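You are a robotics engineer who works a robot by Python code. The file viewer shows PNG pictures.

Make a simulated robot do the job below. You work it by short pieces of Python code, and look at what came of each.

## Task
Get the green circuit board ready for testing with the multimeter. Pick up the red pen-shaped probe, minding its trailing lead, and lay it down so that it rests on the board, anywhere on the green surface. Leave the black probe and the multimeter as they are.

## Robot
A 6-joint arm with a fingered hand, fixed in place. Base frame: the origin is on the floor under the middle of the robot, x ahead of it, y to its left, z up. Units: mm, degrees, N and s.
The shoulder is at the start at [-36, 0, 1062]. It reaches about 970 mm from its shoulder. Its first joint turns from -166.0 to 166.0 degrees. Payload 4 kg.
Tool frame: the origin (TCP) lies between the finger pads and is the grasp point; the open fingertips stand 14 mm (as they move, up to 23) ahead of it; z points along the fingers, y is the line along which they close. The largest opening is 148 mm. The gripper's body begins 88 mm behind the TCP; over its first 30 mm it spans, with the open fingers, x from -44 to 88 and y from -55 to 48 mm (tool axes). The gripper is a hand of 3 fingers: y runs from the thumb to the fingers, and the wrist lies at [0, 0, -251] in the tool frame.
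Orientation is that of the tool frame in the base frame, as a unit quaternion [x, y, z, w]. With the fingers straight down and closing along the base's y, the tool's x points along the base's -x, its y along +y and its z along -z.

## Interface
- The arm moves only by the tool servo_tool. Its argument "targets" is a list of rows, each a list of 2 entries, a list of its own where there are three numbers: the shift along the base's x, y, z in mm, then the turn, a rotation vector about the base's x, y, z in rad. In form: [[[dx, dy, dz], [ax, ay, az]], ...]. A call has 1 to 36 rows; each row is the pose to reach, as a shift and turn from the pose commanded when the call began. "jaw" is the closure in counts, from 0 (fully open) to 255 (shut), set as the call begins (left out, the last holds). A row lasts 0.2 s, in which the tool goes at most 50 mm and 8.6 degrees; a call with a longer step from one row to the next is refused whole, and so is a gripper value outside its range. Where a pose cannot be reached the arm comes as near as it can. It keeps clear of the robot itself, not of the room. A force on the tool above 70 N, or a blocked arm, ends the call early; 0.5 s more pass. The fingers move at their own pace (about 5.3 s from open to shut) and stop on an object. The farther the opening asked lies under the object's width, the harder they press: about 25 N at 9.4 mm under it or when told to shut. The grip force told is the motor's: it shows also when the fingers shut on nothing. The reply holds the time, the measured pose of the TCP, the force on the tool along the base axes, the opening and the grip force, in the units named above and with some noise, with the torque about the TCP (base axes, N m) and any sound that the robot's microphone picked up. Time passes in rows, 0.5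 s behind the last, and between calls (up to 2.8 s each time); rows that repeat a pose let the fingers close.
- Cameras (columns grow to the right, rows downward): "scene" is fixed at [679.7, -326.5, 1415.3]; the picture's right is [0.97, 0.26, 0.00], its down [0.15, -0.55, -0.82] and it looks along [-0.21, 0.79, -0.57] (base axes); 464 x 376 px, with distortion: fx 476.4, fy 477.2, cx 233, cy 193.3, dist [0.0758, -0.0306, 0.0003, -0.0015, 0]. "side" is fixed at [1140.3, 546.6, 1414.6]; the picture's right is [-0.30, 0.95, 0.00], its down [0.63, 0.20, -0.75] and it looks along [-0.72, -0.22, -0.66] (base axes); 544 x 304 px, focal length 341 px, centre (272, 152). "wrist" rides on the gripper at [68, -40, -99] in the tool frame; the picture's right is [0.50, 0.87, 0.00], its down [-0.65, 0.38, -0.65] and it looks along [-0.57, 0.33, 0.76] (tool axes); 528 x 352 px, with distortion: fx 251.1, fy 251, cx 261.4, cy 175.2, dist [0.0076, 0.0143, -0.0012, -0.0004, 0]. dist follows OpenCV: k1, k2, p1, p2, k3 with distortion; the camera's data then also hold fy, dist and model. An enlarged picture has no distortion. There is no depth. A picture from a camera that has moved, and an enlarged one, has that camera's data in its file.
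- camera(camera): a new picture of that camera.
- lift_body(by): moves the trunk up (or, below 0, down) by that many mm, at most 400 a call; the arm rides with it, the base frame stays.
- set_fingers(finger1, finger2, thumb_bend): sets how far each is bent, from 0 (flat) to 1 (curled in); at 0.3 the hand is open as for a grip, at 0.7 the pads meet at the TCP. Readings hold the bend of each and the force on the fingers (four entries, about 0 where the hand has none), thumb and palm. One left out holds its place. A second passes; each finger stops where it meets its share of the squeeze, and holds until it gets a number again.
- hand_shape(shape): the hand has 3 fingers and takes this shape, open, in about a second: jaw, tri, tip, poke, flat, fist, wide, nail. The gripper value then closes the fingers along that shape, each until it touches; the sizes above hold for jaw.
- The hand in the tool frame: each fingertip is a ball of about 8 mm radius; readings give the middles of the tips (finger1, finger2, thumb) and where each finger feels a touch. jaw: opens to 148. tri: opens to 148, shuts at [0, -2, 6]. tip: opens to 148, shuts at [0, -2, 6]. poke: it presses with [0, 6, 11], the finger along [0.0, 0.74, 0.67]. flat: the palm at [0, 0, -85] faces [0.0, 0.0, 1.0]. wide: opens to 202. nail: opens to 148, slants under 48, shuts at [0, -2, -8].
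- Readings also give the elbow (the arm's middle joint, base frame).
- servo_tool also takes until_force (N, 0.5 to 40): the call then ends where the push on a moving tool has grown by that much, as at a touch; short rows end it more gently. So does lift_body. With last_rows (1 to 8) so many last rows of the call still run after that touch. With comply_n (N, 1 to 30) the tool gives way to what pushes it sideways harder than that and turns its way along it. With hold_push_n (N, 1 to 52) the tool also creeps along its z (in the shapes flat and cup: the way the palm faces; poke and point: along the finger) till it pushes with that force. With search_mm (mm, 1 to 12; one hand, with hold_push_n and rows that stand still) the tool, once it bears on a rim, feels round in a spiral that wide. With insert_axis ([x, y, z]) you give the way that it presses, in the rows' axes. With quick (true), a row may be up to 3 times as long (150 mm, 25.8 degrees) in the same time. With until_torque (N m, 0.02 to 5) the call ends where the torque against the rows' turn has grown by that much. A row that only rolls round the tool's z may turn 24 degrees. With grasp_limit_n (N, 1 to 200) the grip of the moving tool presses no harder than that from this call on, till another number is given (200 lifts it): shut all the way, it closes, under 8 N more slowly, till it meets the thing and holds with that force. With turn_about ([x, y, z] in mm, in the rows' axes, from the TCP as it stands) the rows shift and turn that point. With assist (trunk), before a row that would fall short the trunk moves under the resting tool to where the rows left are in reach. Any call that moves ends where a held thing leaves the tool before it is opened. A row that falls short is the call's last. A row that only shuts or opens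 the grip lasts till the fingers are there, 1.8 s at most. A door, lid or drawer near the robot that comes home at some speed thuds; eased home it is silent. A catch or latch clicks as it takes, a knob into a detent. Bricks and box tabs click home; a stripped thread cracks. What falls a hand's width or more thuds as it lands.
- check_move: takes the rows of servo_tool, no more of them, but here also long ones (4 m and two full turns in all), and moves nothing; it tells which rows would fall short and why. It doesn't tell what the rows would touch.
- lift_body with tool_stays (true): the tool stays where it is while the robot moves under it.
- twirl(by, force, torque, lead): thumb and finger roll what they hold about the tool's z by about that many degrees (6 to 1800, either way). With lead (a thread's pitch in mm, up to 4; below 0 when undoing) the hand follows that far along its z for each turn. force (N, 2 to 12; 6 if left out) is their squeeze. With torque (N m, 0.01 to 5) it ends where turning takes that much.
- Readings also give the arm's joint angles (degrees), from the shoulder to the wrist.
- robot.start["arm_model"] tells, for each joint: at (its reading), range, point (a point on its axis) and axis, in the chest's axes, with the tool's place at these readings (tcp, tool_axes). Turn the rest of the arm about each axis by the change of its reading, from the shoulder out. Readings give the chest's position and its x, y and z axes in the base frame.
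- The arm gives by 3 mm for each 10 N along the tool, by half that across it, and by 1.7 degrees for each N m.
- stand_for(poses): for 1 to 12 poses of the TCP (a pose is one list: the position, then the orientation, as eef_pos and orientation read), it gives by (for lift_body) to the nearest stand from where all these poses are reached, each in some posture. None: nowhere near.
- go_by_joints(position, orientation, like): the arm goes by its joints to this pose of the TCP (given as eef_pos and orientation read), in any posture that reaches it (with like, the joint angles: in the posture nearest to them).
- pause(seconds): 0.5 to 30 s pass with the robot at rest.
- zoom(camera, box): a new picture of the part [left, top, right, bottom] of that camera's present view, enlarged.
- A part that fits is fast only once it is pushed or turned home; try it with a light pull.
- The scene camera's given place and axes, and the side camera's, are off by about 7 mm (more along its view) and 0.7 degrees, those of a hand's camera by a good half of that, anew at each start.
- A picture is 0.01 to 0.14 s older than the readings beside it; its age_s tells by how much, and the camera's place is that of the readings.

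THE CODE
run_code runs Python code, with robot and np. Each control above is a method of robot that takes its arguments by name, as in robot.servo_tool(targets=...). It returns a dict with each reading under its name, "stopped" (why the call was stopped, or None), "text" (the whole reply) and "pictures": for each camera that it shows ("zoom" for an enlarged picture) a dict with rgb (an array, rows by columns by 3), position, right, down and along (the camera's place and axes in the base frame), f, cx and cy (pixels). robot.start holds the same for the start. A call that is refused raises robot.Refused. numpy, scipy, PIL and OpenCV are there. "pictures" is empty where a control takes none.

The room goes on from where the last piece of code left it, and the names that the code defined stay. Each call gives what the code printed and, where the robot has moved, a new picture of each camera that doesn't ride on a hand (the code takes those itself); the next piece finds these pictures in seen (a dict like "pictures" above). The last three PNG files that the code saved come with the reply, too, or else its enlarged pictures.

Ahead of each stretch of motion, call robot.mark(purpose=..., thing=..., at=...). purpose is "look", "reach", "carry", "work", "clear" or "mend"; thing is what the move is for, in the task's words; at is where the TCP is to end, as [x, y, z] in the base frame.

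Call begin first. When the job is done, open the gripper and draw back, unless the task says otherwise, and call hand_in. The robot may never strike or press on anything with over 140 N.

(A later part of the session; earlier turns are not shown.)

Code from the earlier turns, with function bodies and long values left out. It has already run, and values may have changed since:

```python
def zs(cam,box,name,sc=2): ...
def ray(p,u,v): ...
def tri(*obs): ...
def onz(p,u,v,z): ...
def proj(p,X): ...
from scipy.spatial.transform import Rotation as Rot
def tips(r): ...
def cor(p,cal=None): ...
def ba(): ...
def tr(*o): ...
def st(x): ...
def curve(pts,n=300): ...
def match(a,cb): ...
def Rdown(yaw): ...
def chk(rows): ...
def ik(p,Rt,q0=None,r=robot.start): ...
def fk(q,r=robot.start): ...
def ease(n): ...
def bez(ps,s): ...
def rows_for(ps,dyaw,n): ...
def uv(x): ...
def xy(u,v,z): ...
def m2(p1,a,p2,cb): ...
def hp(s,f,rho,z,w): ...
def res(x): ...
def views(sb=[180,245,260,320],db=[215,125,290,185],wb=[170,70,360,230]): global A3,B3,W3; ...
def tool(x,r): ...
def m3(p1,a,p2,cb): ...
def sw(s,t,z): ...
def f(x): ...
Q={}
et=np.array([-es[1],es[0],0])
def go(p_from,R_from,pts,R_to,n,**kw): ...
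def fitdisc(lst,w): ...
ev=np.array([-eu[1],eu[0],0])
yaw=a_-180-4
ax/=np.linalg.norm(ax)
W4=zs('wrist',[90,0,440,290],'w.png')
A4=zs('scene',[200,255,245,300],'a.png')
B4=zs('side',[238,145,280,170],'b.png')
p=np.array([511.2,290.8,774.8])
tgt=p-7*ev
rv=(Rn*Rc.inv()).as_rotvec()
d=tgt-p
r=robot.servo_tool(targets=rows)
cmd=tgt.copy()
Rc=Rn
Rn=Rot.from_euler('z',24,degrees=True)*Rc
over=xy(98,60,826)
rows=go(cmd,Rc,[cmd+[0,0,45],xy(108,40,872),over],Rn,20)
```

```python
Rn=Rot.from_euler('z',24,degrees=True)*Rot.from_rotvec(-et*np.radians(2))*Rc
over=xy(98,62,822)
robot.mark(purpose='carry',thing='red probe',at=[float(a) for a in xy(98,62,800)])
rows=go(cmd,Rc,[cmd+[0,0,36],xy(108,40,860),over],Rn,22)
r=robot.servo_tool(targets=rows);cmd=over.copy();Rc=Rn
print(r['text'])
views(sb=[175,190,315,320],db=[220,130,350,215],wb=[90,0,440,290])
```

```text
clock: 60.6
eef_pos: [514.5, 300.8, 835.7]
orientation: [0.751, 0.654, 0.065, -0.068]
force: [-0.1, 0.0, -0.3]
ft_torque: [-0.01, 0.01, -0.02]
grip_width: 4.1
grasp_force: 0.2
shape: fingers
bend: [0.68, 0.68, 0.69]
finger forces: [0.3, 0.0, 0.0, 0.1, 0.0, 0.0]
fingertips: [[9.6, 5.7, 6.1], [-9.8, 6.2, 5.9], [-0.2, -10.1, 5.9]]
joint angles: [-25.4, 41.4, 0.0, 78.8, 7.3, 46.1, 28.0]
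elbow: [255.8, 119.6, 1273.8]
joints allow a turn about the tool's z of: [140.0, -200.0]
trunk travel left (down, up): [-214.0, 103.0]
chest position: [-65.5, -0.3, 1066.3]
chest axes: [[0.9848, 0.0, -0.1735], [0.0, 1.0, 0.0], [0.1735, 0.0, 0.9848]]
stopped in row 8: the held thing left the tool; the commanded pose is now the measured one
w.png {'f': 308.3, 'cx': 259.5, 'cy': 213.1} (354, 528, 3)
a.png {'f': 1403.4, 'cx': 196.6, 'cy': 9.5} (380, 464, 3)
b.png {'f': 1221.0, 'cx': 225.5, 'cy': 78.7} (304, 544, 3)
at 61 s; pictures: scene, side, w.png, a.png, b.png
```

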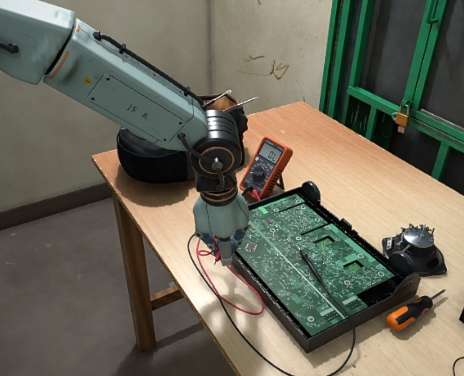

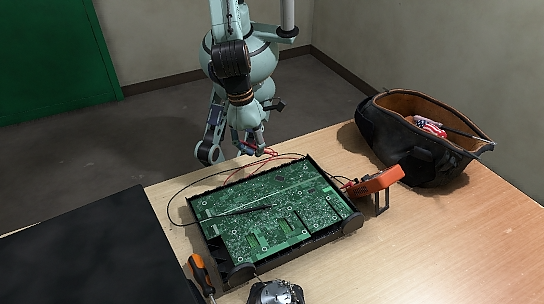

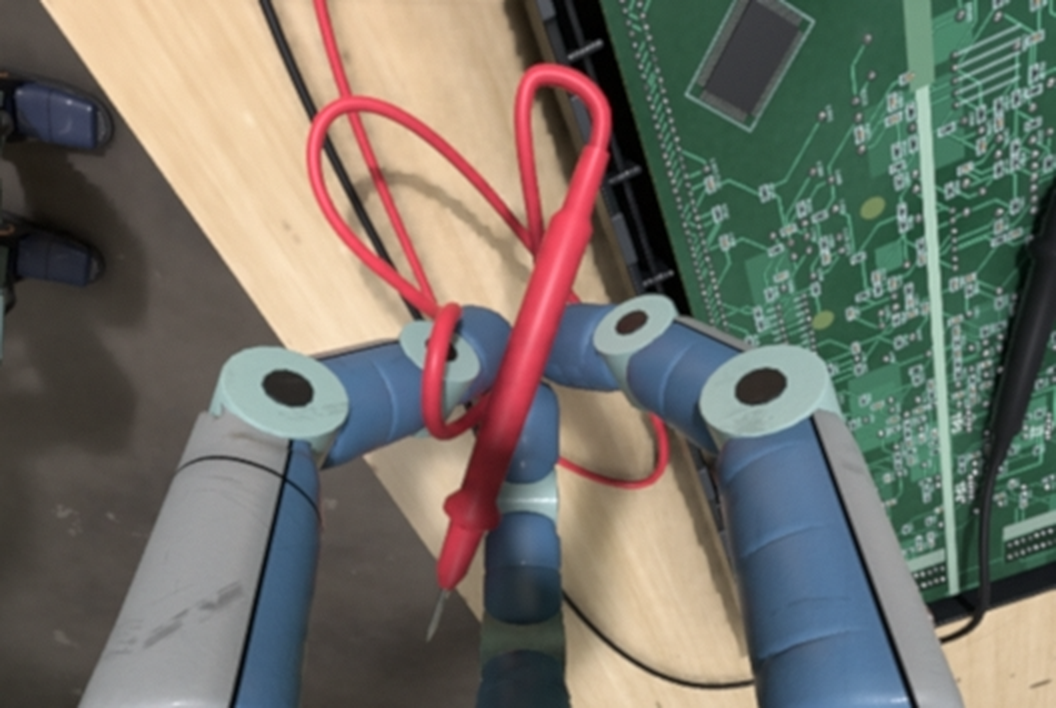

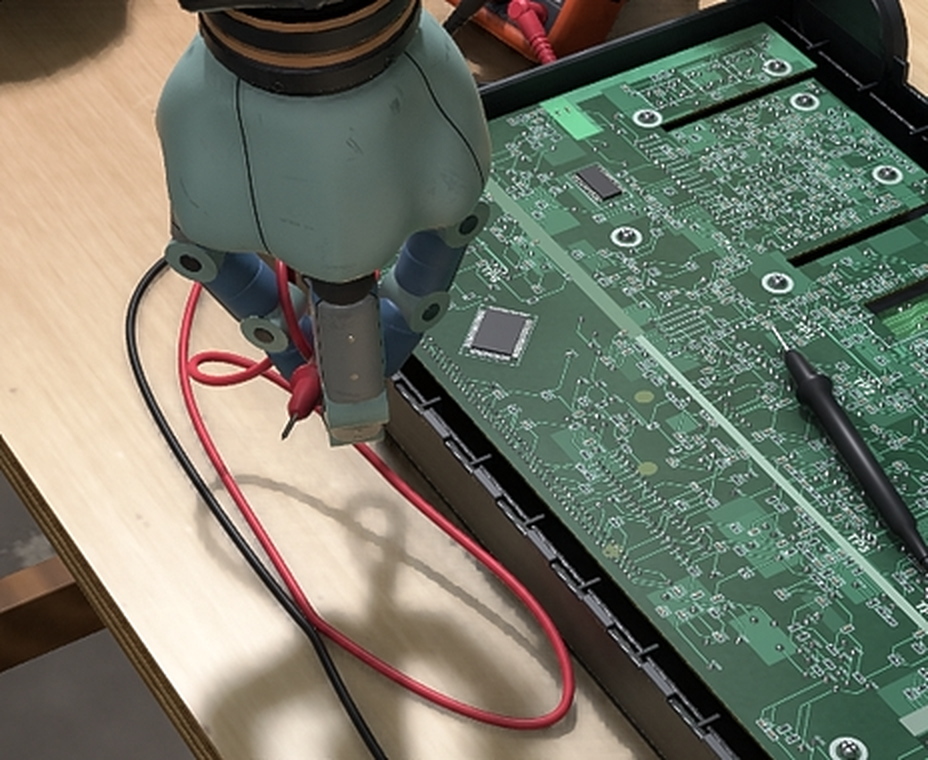

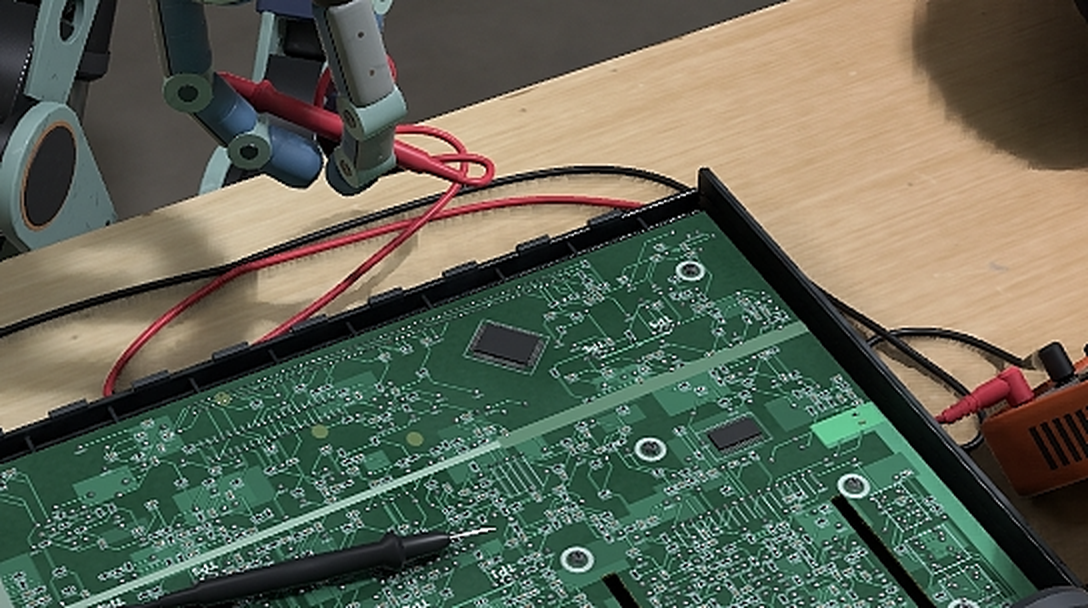

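```python
p=np.array(r['eef_pos']);Rm_=Rot.from_quat(r['orientation']);print(uv(p),tr((W3,322,118),(A3,190,368)))
robot.mark(purpose='carry',thing='red probe',at=[float(a) for a in xy(98,62,800)])
rows=go(p,Rm_,[xy(130,-25,858),xy(106,45,858),over],Rn,18)
r=robot.servo_tool(targets=rows)
print(r['text'])
views(sb=[175,190,315,320],db=[220,130,350,215],wb=[90,0,440,290])
```

```text
[136.4 -50.1 835.7] (array([455. , 330.9, 792.2]), [1.3, 1.3])
clock: 62.2
eef_pos: [530.1, 331.7, 849.5]
orientation: [0.719, 0.689, 0.061, -0.073]
force: [-0.4, -0.2, 0.0]
ft_torque: [-0.01, 0.01, -0.05]
grip_width: 4.1
grasp_force: 0.4
shape: fingers
bend: [0.68, 0.68, 0.69]
finger forces: [0.1, 0.1, 0.1, 0.1, 0.0, 0.0]
fingertips: [[9.6, 5.7, 6.1], [-9.8, 6.2, 5.9], [-0.2, -10.1, 5.9]]
joint angles: [-27.1, 45.1, 0.0, 68.8, 6.9, 53.1, 25.2]
elbow: [260.7, 133.4, 1251.7]
joints allow a turn about the tool's z of: [140.0, -190.0]
trunk travel left (down, up): [-214.0, 103.0]
chest position: [-65.4, -0.1, 1066.3]
chest axes: [[0.9848, -0.0001, -0.1736], [0.0, 1.0, -0.0002], [0.1736, 0.0002, 0.9848]]
stopped in row 7: the held thing left the tool; the commanded pose is now the measured one
w.png {'f': 308.3, 'cx': 259.5, 'cy': 213.1} (354, 528, 3)
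a.png {'f': 1403.4, 'cx': 196.6, 'cy': 9.5} (380, 464, 3)
b.png {'f': 1221.0, 'cx': 225.5, 'cy': 78.7} (304, 544, 3)
at 62 s; pictures: scene, side, w.png, a.png, b.png
```

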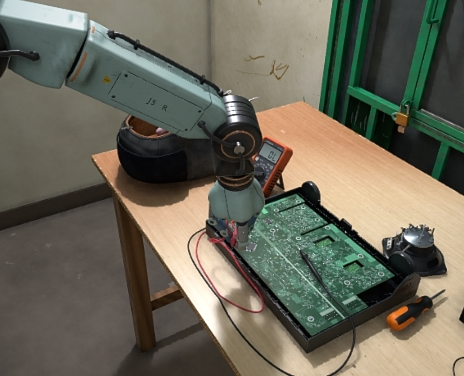

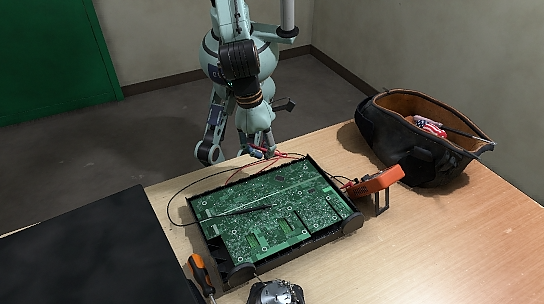

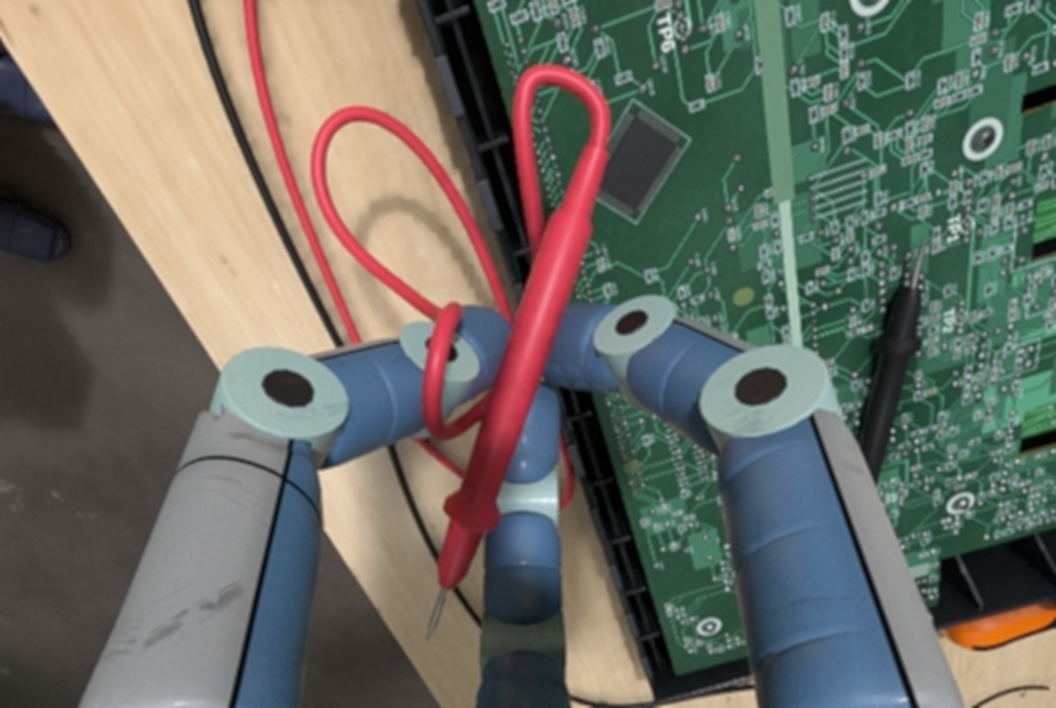

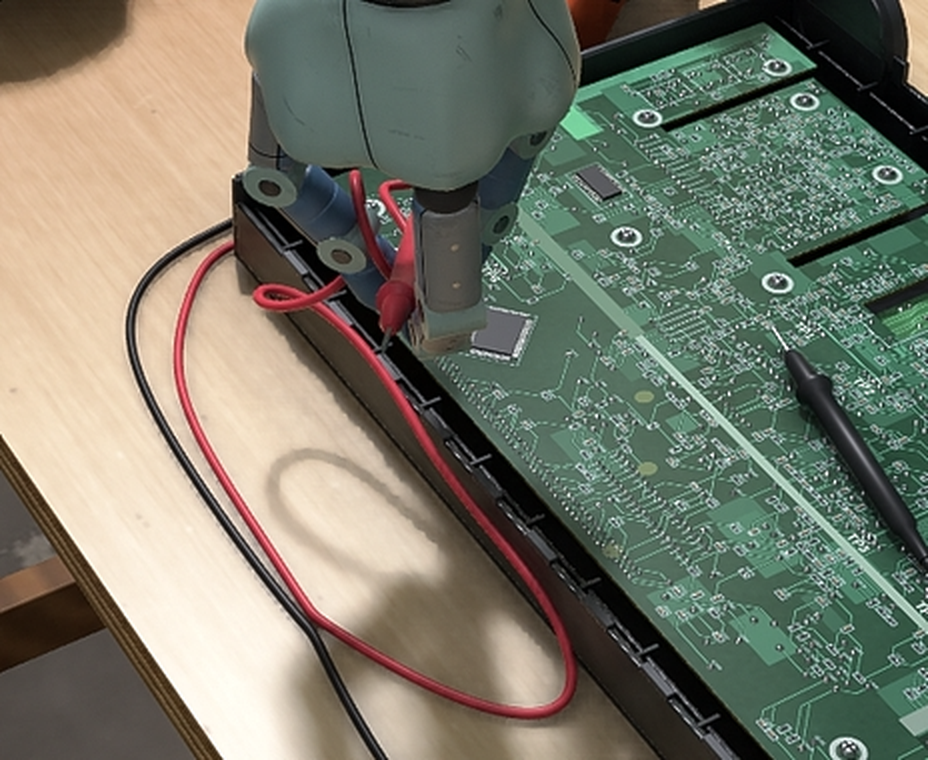

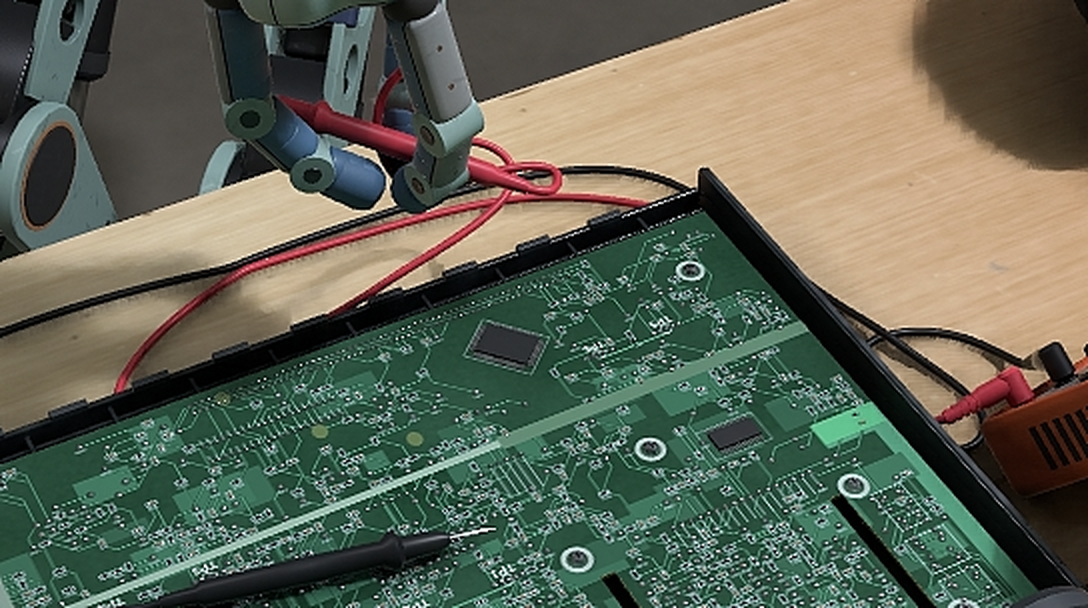

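```python
def still_there():
    im=robot.zoom(camera='wrist',box=[90,0,440,290])['pictures']['zoom']['rgb'].astype(float)
    return all(im[v//2,u//2,0]>1.6*im[v//2,u//2,1] for u,v in [(471,512),(510,400),(552,270),(573,217)])
robot.mark(purpose='carry',thing='red probe',at=[float(a) for a in xy(98,62,800)])
for k in range(3):
    p=np.array(r['eef_pos']);Rm_=Rot.from_quat(r['orientation'])
    mid=p+0.8*(over-p);mid[2]=p[2]
    n=max(4,int(np.linalg.norm(over-p)/8))
    r=robot.servo_tool(targets=go(p,Rm_,[mid,over],Rn,n));print(r['eef_pos'],r['stopped'])
    if not(r['stopped'] and 'held thing' in r['stopped'] and still_there() and np.linalg.norm(over-r['eef_pos'])>8): break
print(r['text'])
views(sb=[175,190,315,320],db=[220,130,350,215],wb=[90,0,440,290])
```

```text
[545.3, 364.2, 848.0] stopped in row 5: the held thing left the tool; the commanded pose is now the measured one
[567.6, 406.4, 821.8] None
clock: 64.9
eef_pos: [567.6, 406.4, 821.8]
orientation: [0.637, 0.764, 0.059, -0.086]
force: [-0.8, 0.3, 0.0]
ft_torque: [-0.01, -0.01, 0.03]
grip_width: 4.1
grasp_force: 0.1
shape: fingers
bend: [0.68, 0.68, 0.69]
finger forces: [0.1, 0.1, 0.0, 0.0, 0.0, 0.0]
fingertips: [[9.6, 5.7, 6.1], [-9.8, 6.2, 5.9], [-0.2, -10.1, 5.9]]
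joint angles: [-30.5, 65.5, 0.0, 32.3, 6.7, 70.7, 17.6]
elbow: [287.4, 180.5, 1128.2]
joints allow a turn about the tool's z of: [150.0, -190.0]
trunk travel left (down, up): [-214.0, 103.0]
chest position: [-65.5, -0.3, 1066.3]
chest axes: [[0.9848, 0.0, -0.1735], [0.0, 1.0, 0.0], [0.1735, 0.0, 0.9848]]
w.png {'f': 308.3, 'cx': 259.5, 'cy': 213.1} (354, 528, 3)
a.png {'f': 1403.4, 'cx': 196.6, 'cy': 9.5} (380, 464, 3)
b.png {'f': 1221.0, 'cx': 225.5, 'cy': 78.7} (304, 544, 3)
at 65 s; pictures: scene, side, w.png, a.png, b.png
```

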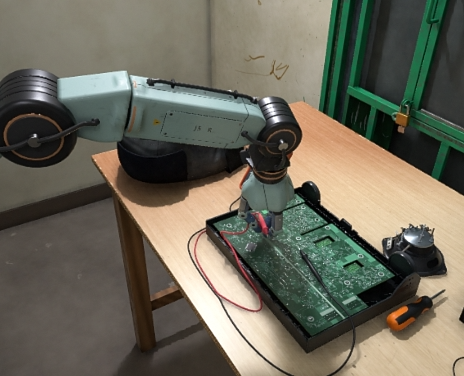

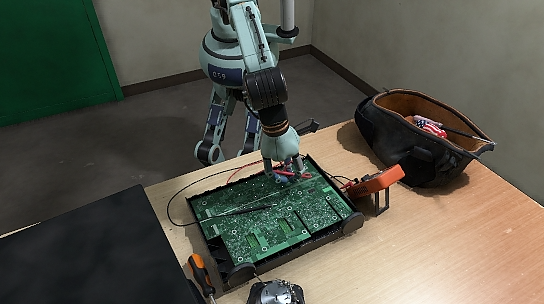

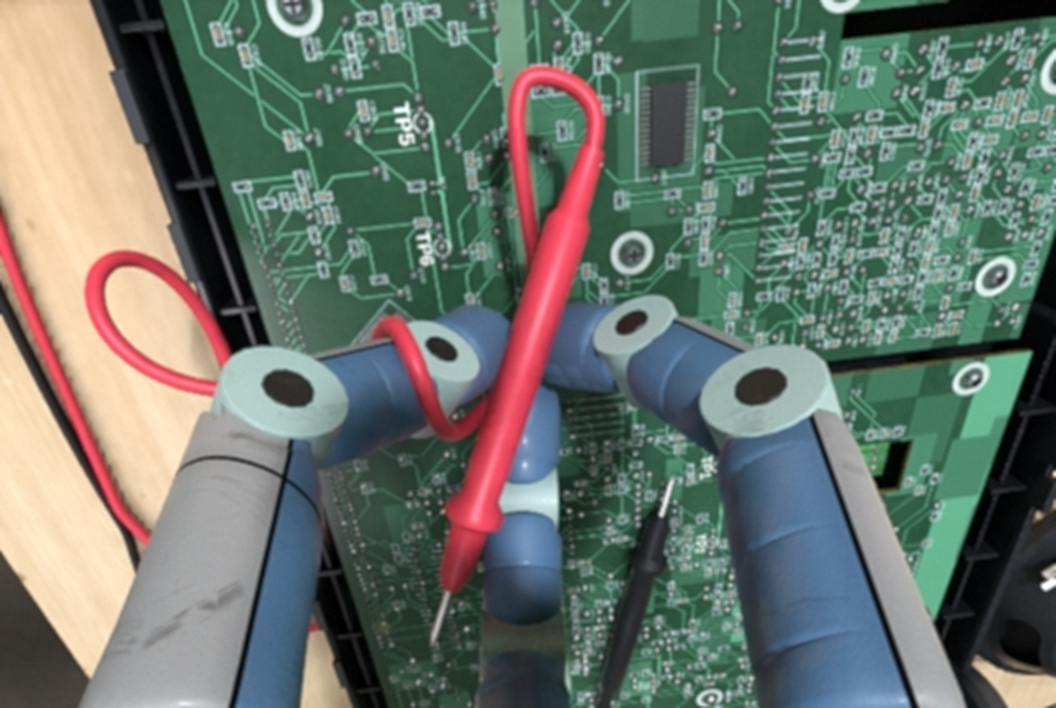

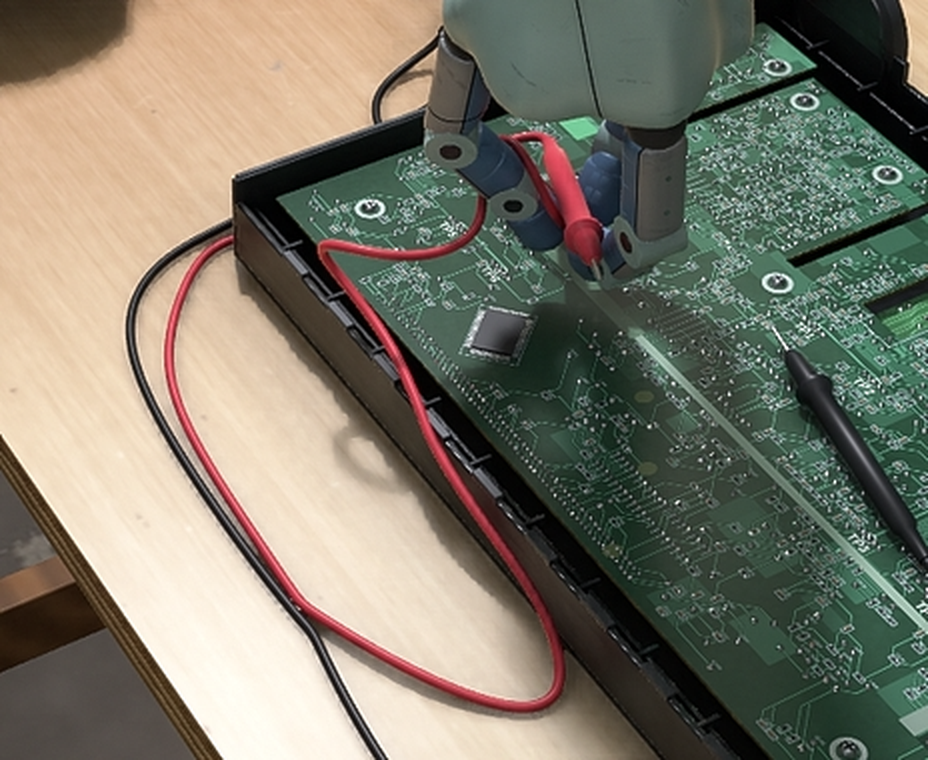

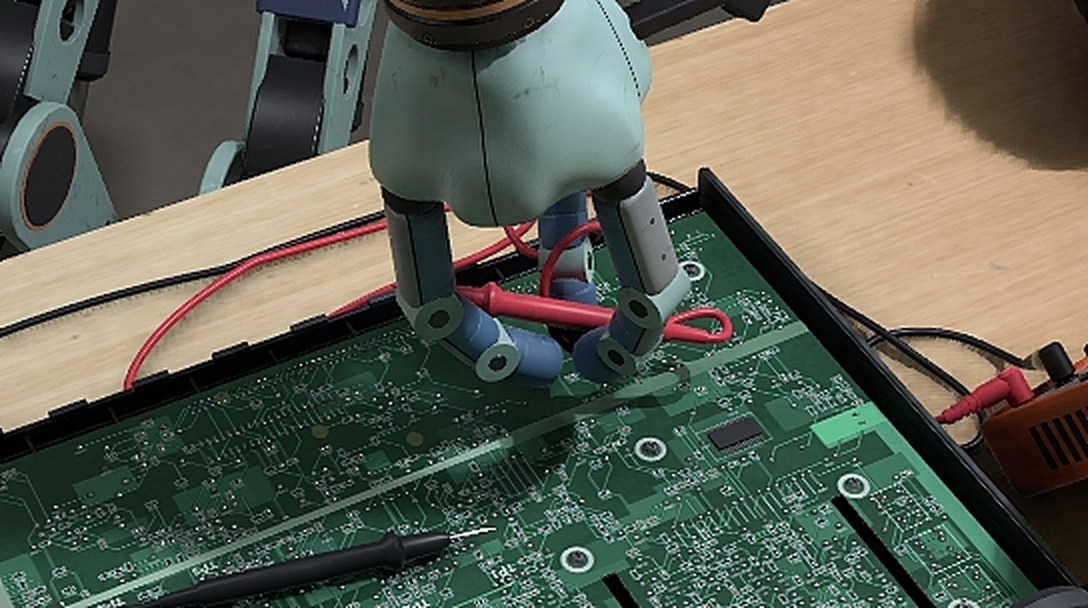

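```python
cmd=over.copy();Rc=Rn
Rn=Rot.from_euler('z',24,degrees=True)*Rot.from_rotvec(-et*np.radians(6))*Rdown(yaw)
put=xy(97,62,799.5)
rv=(Rn*Rc.inv()).as_rotvec();d=put-cmd
rows=[[[float(d[0]*s),float(d[1]*s),float(z-cmd[2])],[float(a) for a in rv*s]] for s,z in ((.05,820.5),(.15,817),(.3,813),(.5,809.5),(.7,806.5),(.9,804),(1,802.3),(1,801),(1,799.8))]
c=robot.check_move(targets=rows)['text'];print(c)
if c.startswith('every'):
    robot.mark(purpose='carry',thing='red probe',at=[float(a) for a in put])
    r=robot.servo_tool(targets=rows,until_force=3);print(r['text'])
    if r['eef_pos'][2]<804:
        robot.mark(purpose='clear',thing='red probe',at=[float(a) for a in r['eef_pos']])
        r=robot.set_fingers(finger1=0.62,finger2=0.62,thumb_bend=0.65);print(r['text'])
views(sb=[205,195,305,290],db=[240,140,330,200],wb=[90,0,440,290])
```

```text
every row is in reach
fingertips at the last pose, as now bent (base frame): [[570.0, 419.0, 794.0], [574.0, 400.0, 792.0], [556.0, 407.0, 793.0]]
clock: 67.2
eef_pos: [566.1, 406.7, 803.1]
orientation: [0.64, 0.766, 0.029, -0.044]
force: [-0.3, -0.7, 2.2]
ft_torque: [-0.02, 0.01, 0.01]
grip_width: 3.1
grasp_force: 1.1
shape: fingers
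bend: [0.68, 0.68, 0.69]
finger forces: [0.0, 2.0, 0.0, 0.1, 0.0, 0.0]
fingertips: [[9.6, 5.7, 6.1], [-9.8, 6.2, 5.9], [-0.2, -10.1, 5.9]]
touch: [-, [-12.4, 0.7, 14.1], -]
joint angles: [-32.4, 70.4, 0.0, 24.9, 0.5, 74.7, 21.6]
elbow: [281.4, 195.9, 1098.4]
joints allow a turn about the tool's z of: [150.0, -190.0]
trunk travel left (down, up): [-214.0, 103.0]
chest position: [-65.7, -0.3, 1066.3]
chest axes: [[0.9849, 0.0, -0.1733], [0.0, 1.0, 0.0], [0.1733, 0.0, 0.9849]]
stopped in row 9: the force on the tool changed by as much as was asked; the commanded pose now lies on the row's line, as far along as the tool got
clock: 68.5
eef_pos: [566.7, 406.8, 803.8]
orientation: [0.64, 0.767, 0.03, -0.042]
force: [1.0, -1.7, 3.9]
mean force: [-0.12, 0.05, 1.65]
ft_torque: [-0.09, 0.01, -0.03]
grip_width: 19.9
grasp_force: 1.6
shape: fingers
bend: [0.62, 0.63, 0.65]
finger forces: [0.0, 4.3, 0.0, 0.0, 0.1, 0.0]
fingertips: [[19.0, 10.7, 5.6], [-16.9, 9.8, 5.8], [-0.2, -17.4, 6.1]]
touch: [-, [-18.6, 5.2, 14.8], -]
joint angles: [-32.4, 70.3, 0.0, 24.9, 0.3, 74.7, 21.6]
elbow: [282.6, 194.7, 1095.1]
trunk travel left (down, up): [-214.0, 103.0]
chest position: [-65.7, -0.6, 1066.3]
chest axes: [[0.9849, 0.0, -0.1733], [0.0, 1.0, 0.0003], [0.1733, -0.0003, 0.9849]]
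w.png {'f': 308.3, 'cx': 259.5, 'cy': 213.1} (354, 528, 3)
a.png {'f': 1916.3, 'cx': 143.4, 'cy': -6.9} (380, 464, 3)
b.png {'f': 1729.7, 'cx': 206.1, 'cy': 60.8} (304, 544, 3)
at 69 s; pictures: scene, side, w.png, a.png, b.png
```

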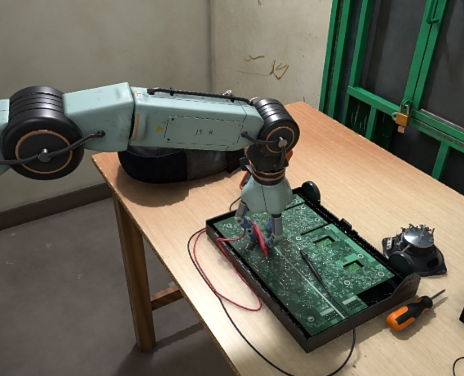

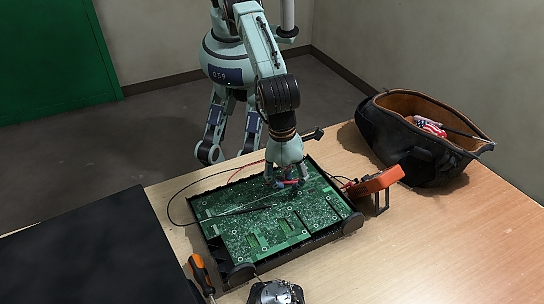

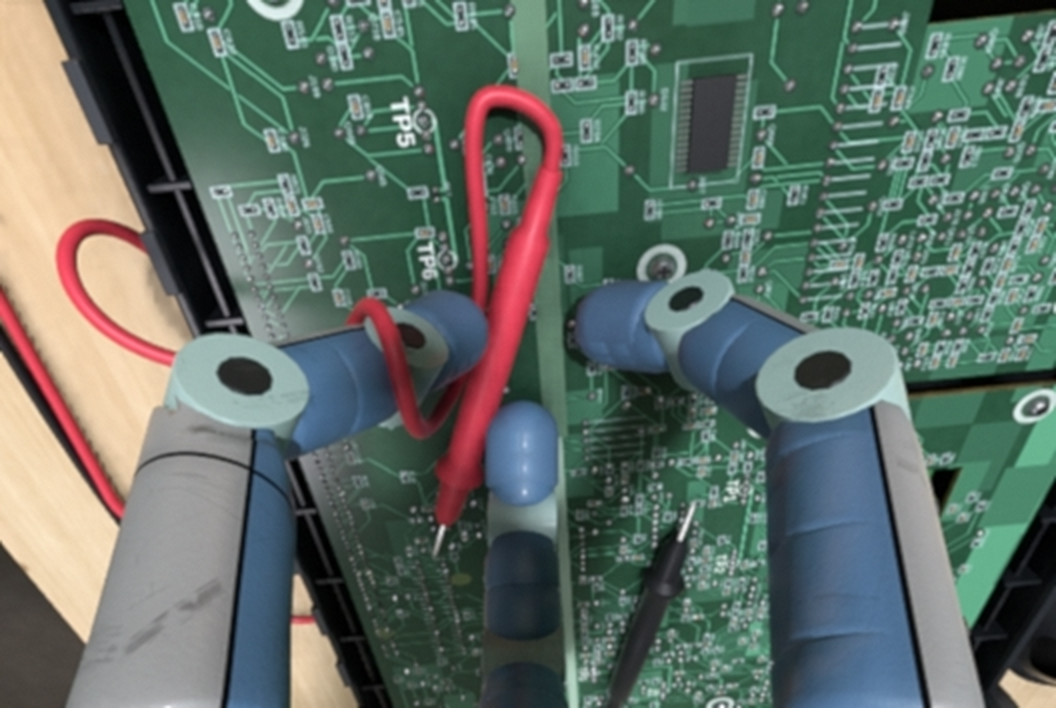

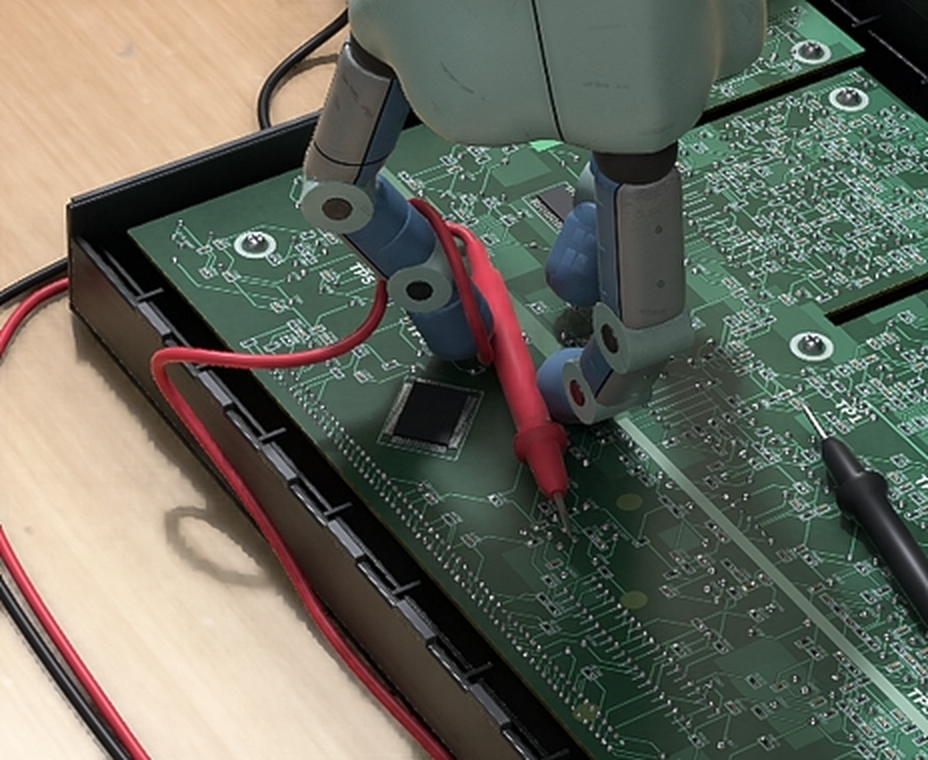

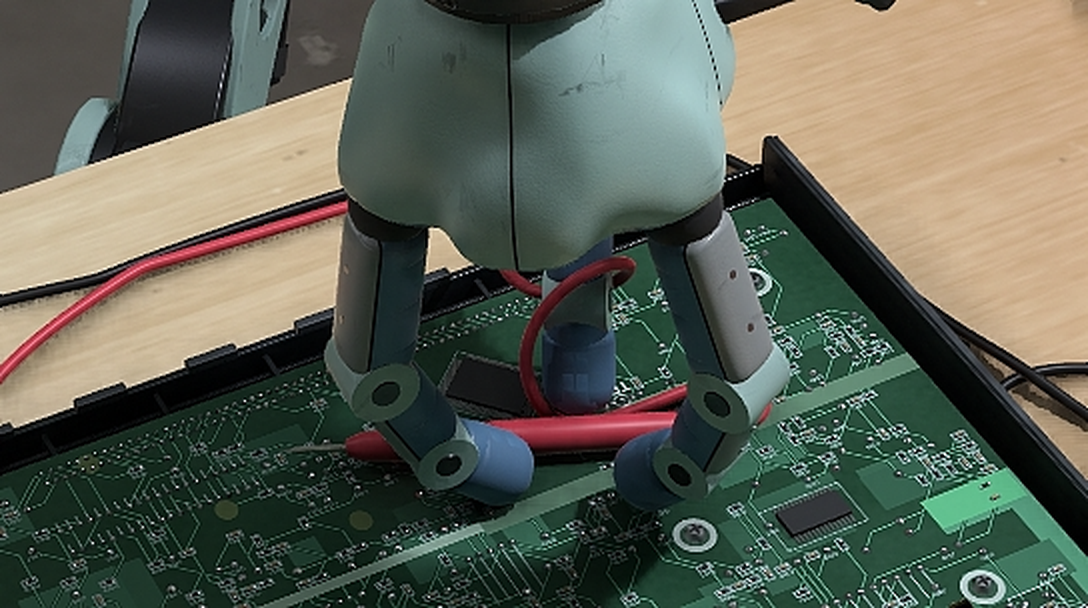

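```python
for n,o in {'tip':[(W3,436,558),(A3,571,540),(B3,290,451)],'nose':[(W3,446,521),(A3,555,492),(B3,350,446)],'collar':[(W3,460,474),(A3,540,442)],'rear':[(W3,548,170),(A3,477,245)]}.items():
    x,e=tr(*o);Q[n]=x;print(n,x,e,tool(x,r),uv(x))
A4=zs('scene',[215,208,275,258],'a.png');A4['cam']='scene'
W4=zs('wrist',[150,90,290,200],'w.png');W4['cam']='wrist'
B4=zs('side',[268,158,310,184],'b.png');B4['cam']='side'
```

```text
tip [589.3 340.5 792.7] [1.6, 1.2, 1.7] [-70.   10.4   3.8] [161.5  30.8 792.7]
nose [582.9 354.5 793. ] [1.4, 0.9, 1.5] [-55.2   6.6   5.1] [147.1  36.2 793. ]
collar [575.8 369.4 793.8] [0.4, 0.4] [-39.2   2.3   6. ] [131.6  41.8 793.8]
rear [544.4 440.6 791.9] [0.3, 0.3] [ 35.8 -15.8  15.8] [ 59.1  70.2 791.9]
a.png {'f': 3638.1, 'cx': 140.4, 'cy': -112.2} (380, 464, 3)
w.png {'f': 809.3, 'cx': 396.9, 'cy': 274.0} (354, 528, 3)
b.png {'f': 3991.6, 'cx': 73.2, 'cy': -70.2} (304, 544, 3)
at 69 s; pictures: a.png, w.png, b.png
```

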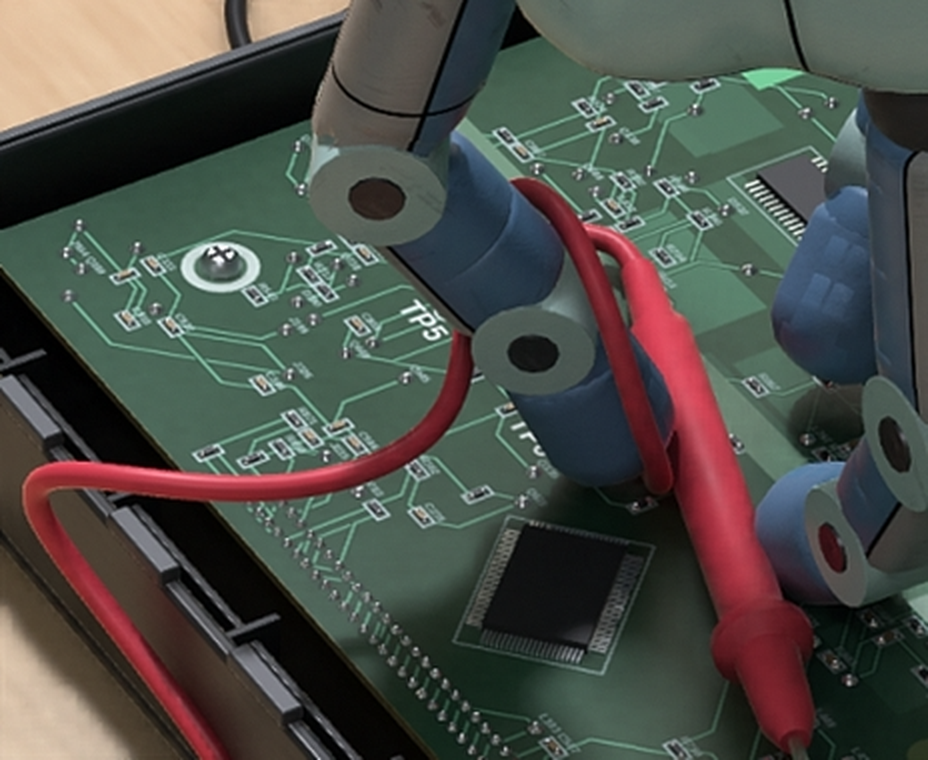

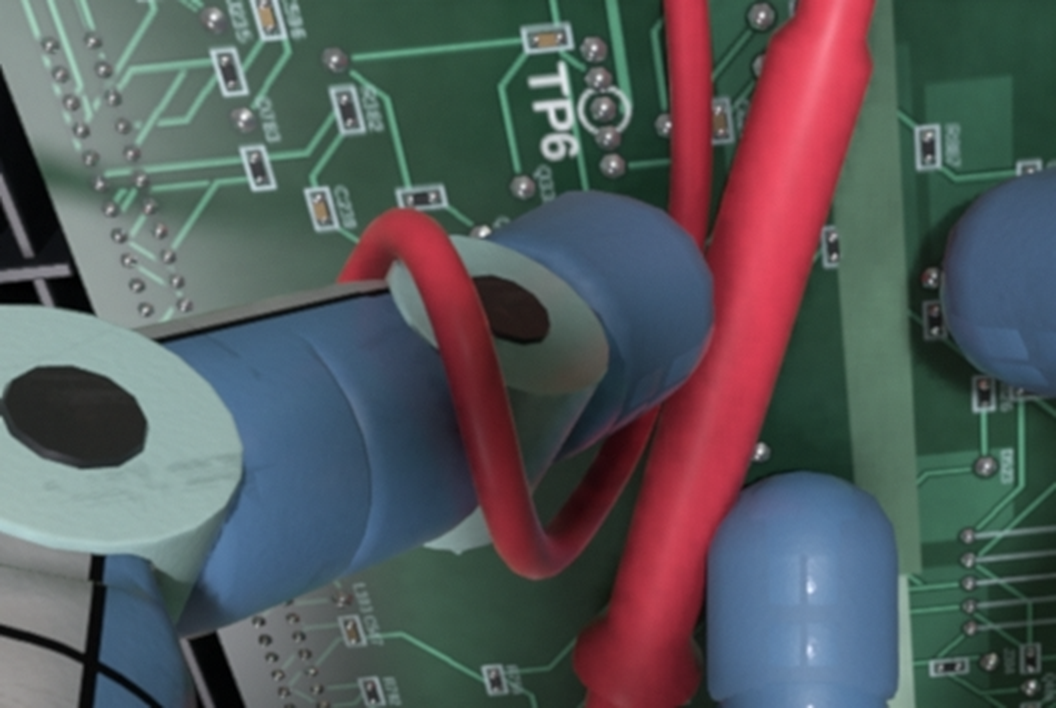

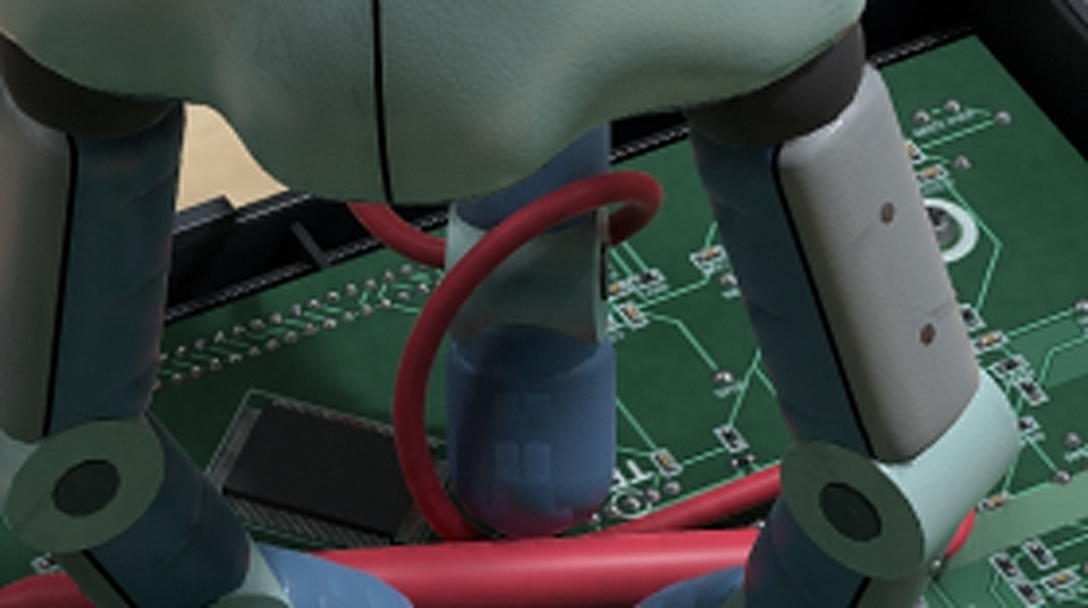

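```python
cbB=curve([(465,535),(430,500),(410,430),(420,350),(455,285),(520,225),(590,192),(635,184),(649,200),(615,230)])
cbA=curve([(660,485),(650,450),(620,350),(585,260),(555,208),(525,187)])
print('W-B')
for a in [(635,430),(590,510),(540,560),(500,480),(470,360),(440,260),(405,227),(360,270)]: print(a,[tool(x,r).tolist() for x in m3(cor(W4),a,cor(B4),cbB)],'|A',[tool(x,r).tolist() for x in m3(cor(W4),a,cor(A4),cbA)])
print('A-B')
for a in [(658,480),(650,450),(620,350),(585,260),(555,208),(525,187)]: print(a,[tool(x,r).tolist() for x in m3(cor(A4),a,cor(B4),cbB)])
cb2=curve([(649,200),(615,230),(530,252),(440,252),(400,238),(362,205),(340,160)])
for a in [(463,345),(455,400),(410,450),(340,478),(260,488),(160,483)]: print('back',a,[(tool(x,r).tolist(),x[2]) for x in m3(cor(A4),a,cor(B4),cb2)])
cb3=curve([(463,345),(455,400),(410,450),(340,478),(260,488),(160,483),(70,472),(37,490),(60,555),(130,660),(200,750)])
for a in [(170,357),(110,328),(70,275),(80,232),(135,235)]: print('loop',a,[(tool(x,r).tolist(),uv(x).tolist()) for x in m3(cor(W3),a,cor(A4),cb3)])
```

```text
W-B
(635, 430) [[-10.6, -11.4, 3.6], [14.3, -21.0, -31.4]] |A []
(590, 510) [[-10.7, -14.5, -8.8], [5.5, -20.1, -29.1]] |A []
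(540, 560) [] |A [[-12.0, -17.3, -15.2]]
(500, 480) [] |A [[1.5, -25.1, -24.7]]
(470, 360) [[-13.7, -26.0, 7.5], [7.0, -30.0, -21.4]] |A [[8.8, -30.3, -24.0]]
(440, 260) [[-14.6, -30.7, 21.3], [11.6, -34.3, -19.4]] |A []
(405, 227) [[-15.3, -34.5, 25.0], [11.2, -36.8, -16.9]] |A []
(360, 270) [[-15.4, -36.9, 15.6], [3.9, -38.1, -12.7]] |A []
A-B
(658, 480) [[-6.5, -11.9, 12.6], [-7.3, -12.0, 11.7]]
(650, 450) [[-11.3, -13.3, 1.8]]
(620, 350) [[-8.7, -17.8, -13.5]]
(585, 260) [[-0.9, -23.0, -21.7]]
(555, 208) [[6.4, -27.2, -23.6], [10.9, -27.3, -19.1]]
(525, 187) [[11.1, -31.3, -22.4], [13.9, -31.4, -19.7]]
back (463, 345) [([-0.9, -38.3, -4.8], np.float64(808.8))]
back (455, 400) [([-9.9, -38.8, -3.8], np.float64(806.9)), ([-19.7, -38.5, -14.1], np.float64(816.1))]
back (410, 450) []
back (340, 478) [([-11.6, -53.4, 10.4], np.float64(792.7)), ([-22.9, -52.8, -1.6], np.float64(803.5))]
back (260, 488) [([-4.9, -64.3, 20.3], np.float64(783.6))]
back (160, 483) [([3.6, -78.4, 29.5], np.float64(775.4))]
loop (170, 357) [([-28.3, -67.2, -4.3], [83.8, -9.6, 805.7]), ([-48.1, -72.5, 16.8], [95.1, -24.1, 782.7])]
loop (110, 328) [([-27.2, -78.5, -4.0], [76.4, -18.2, 805.6]), ([-38.6, -83.1, 8.3], [82.1, -27.9, 792.2])]
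loop (70, 275) [([-22.6, -88.4, 0.8], [66.6, -23.5, 801.4]), ([-27.0, -90.8, 6.0], [68.4, -27.7, 795.8])]
loop (80, 232) [([-17.0, -90.2, 7.4], [60.5, -21.4, 795.4]), ([-20.3, -92.2, 11.7], [61.6, -24.7, 790.8])]
loop (135, 235) [([-14.0, -81.6, 9.5], [62.7, -12.5, 793.5]), ([-23.0, -86.2, 22.3], [66.3, -20.8, 779.9])]
at 69 s; pictures: none, as the robot has not moved
```

```python
Rm_=Rot.from_quat(r['orientation']);p=np.array(r['eef_pos'])
way=[(0,-.3,-2.5),(0,-3,-7),(-.3,-6,-10.5),(-.6,-9,-14),(-1,-12,-17),(-1.3,-15,-20),(-1.5,-18,-24),(-1.5,-20.5,-29),(-1.8,-22,-36),(-2,-22.5,-45),(-2,-23,-56),(-2,-24,-66),(-2,-24.5,-72)]
rows=[[[float(a) for a in Rm_.apply(q)],[0,0,0]] for q in way]
c=robot.check_move(targets=rows)['text'];print(c)
if c.startswith('every'):
    robot.mark(purpose='clear',thing='red probe',at=[float(a) for a in p+rows[-1][0]])
    r=robot.servo_tool(targets=rows);print(r['text'])
views(sb=[205,195,305,290],db=[240,140,330,200],wb=[90,0,440,290])
```

```text
every row is in reach
fingertips at the last pose, as now bent (base frame): [[551.0, 416.0, 870.0], [556.0, 381.0, 865.0], [526.0, 392.0, 868.0]]
clock: 71.8
eef_pos: [544.7, 393.7, 873.0]
orientation: [0.641, 0.766, 0.029, -0.045]
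force: [0.2, -0.5, -0.1]
ft_torque: [0.0, 0.02, -0.03]
grip_width: 19.9
grasp_force: 0.1
shape: fingers
bend: [0.62, 0.62, 0.65]
finger forces: [0.1, 0.0, 0.0, 0.0, 0.0, 0.0]
fingertips: [[19.0, 10.7, 5.6], [-20.6, 10.7, 5.5], [-0.2, -17.4, 6.1]]
joint angles: [-33.0, 55.6, 0.0, 43.8, 0.4, 70.6, 22.2]
elbow: [266.1, 180.1, 1192.3]
joints allow a turn about the tool's z of: [150.0, -190.0]
trunk travel left (down, up): [-214.0, 103.0]
chest position: [-65.5, -0.3, 1066.3]
chest axes: [[0.9848, 0.0, -0.1734], [0.0, 1.0, 0.0], [0.1734, 0.0, 0.9848]]
w.png {'f': 308.3, 'cx': 259.5, 'cy': 213.1} (354, 528, 3)
a.png {'f': 1916.3, 'cx': 143.4, 'cy': -6.9} (380, 464, 3)
b.png {'f': 1729.7, 'cx': 206.1, 'cy': 60.8} (304, 544, 3)
at 72 s; pictures: scene, side, w.png, a.png, b.png
```

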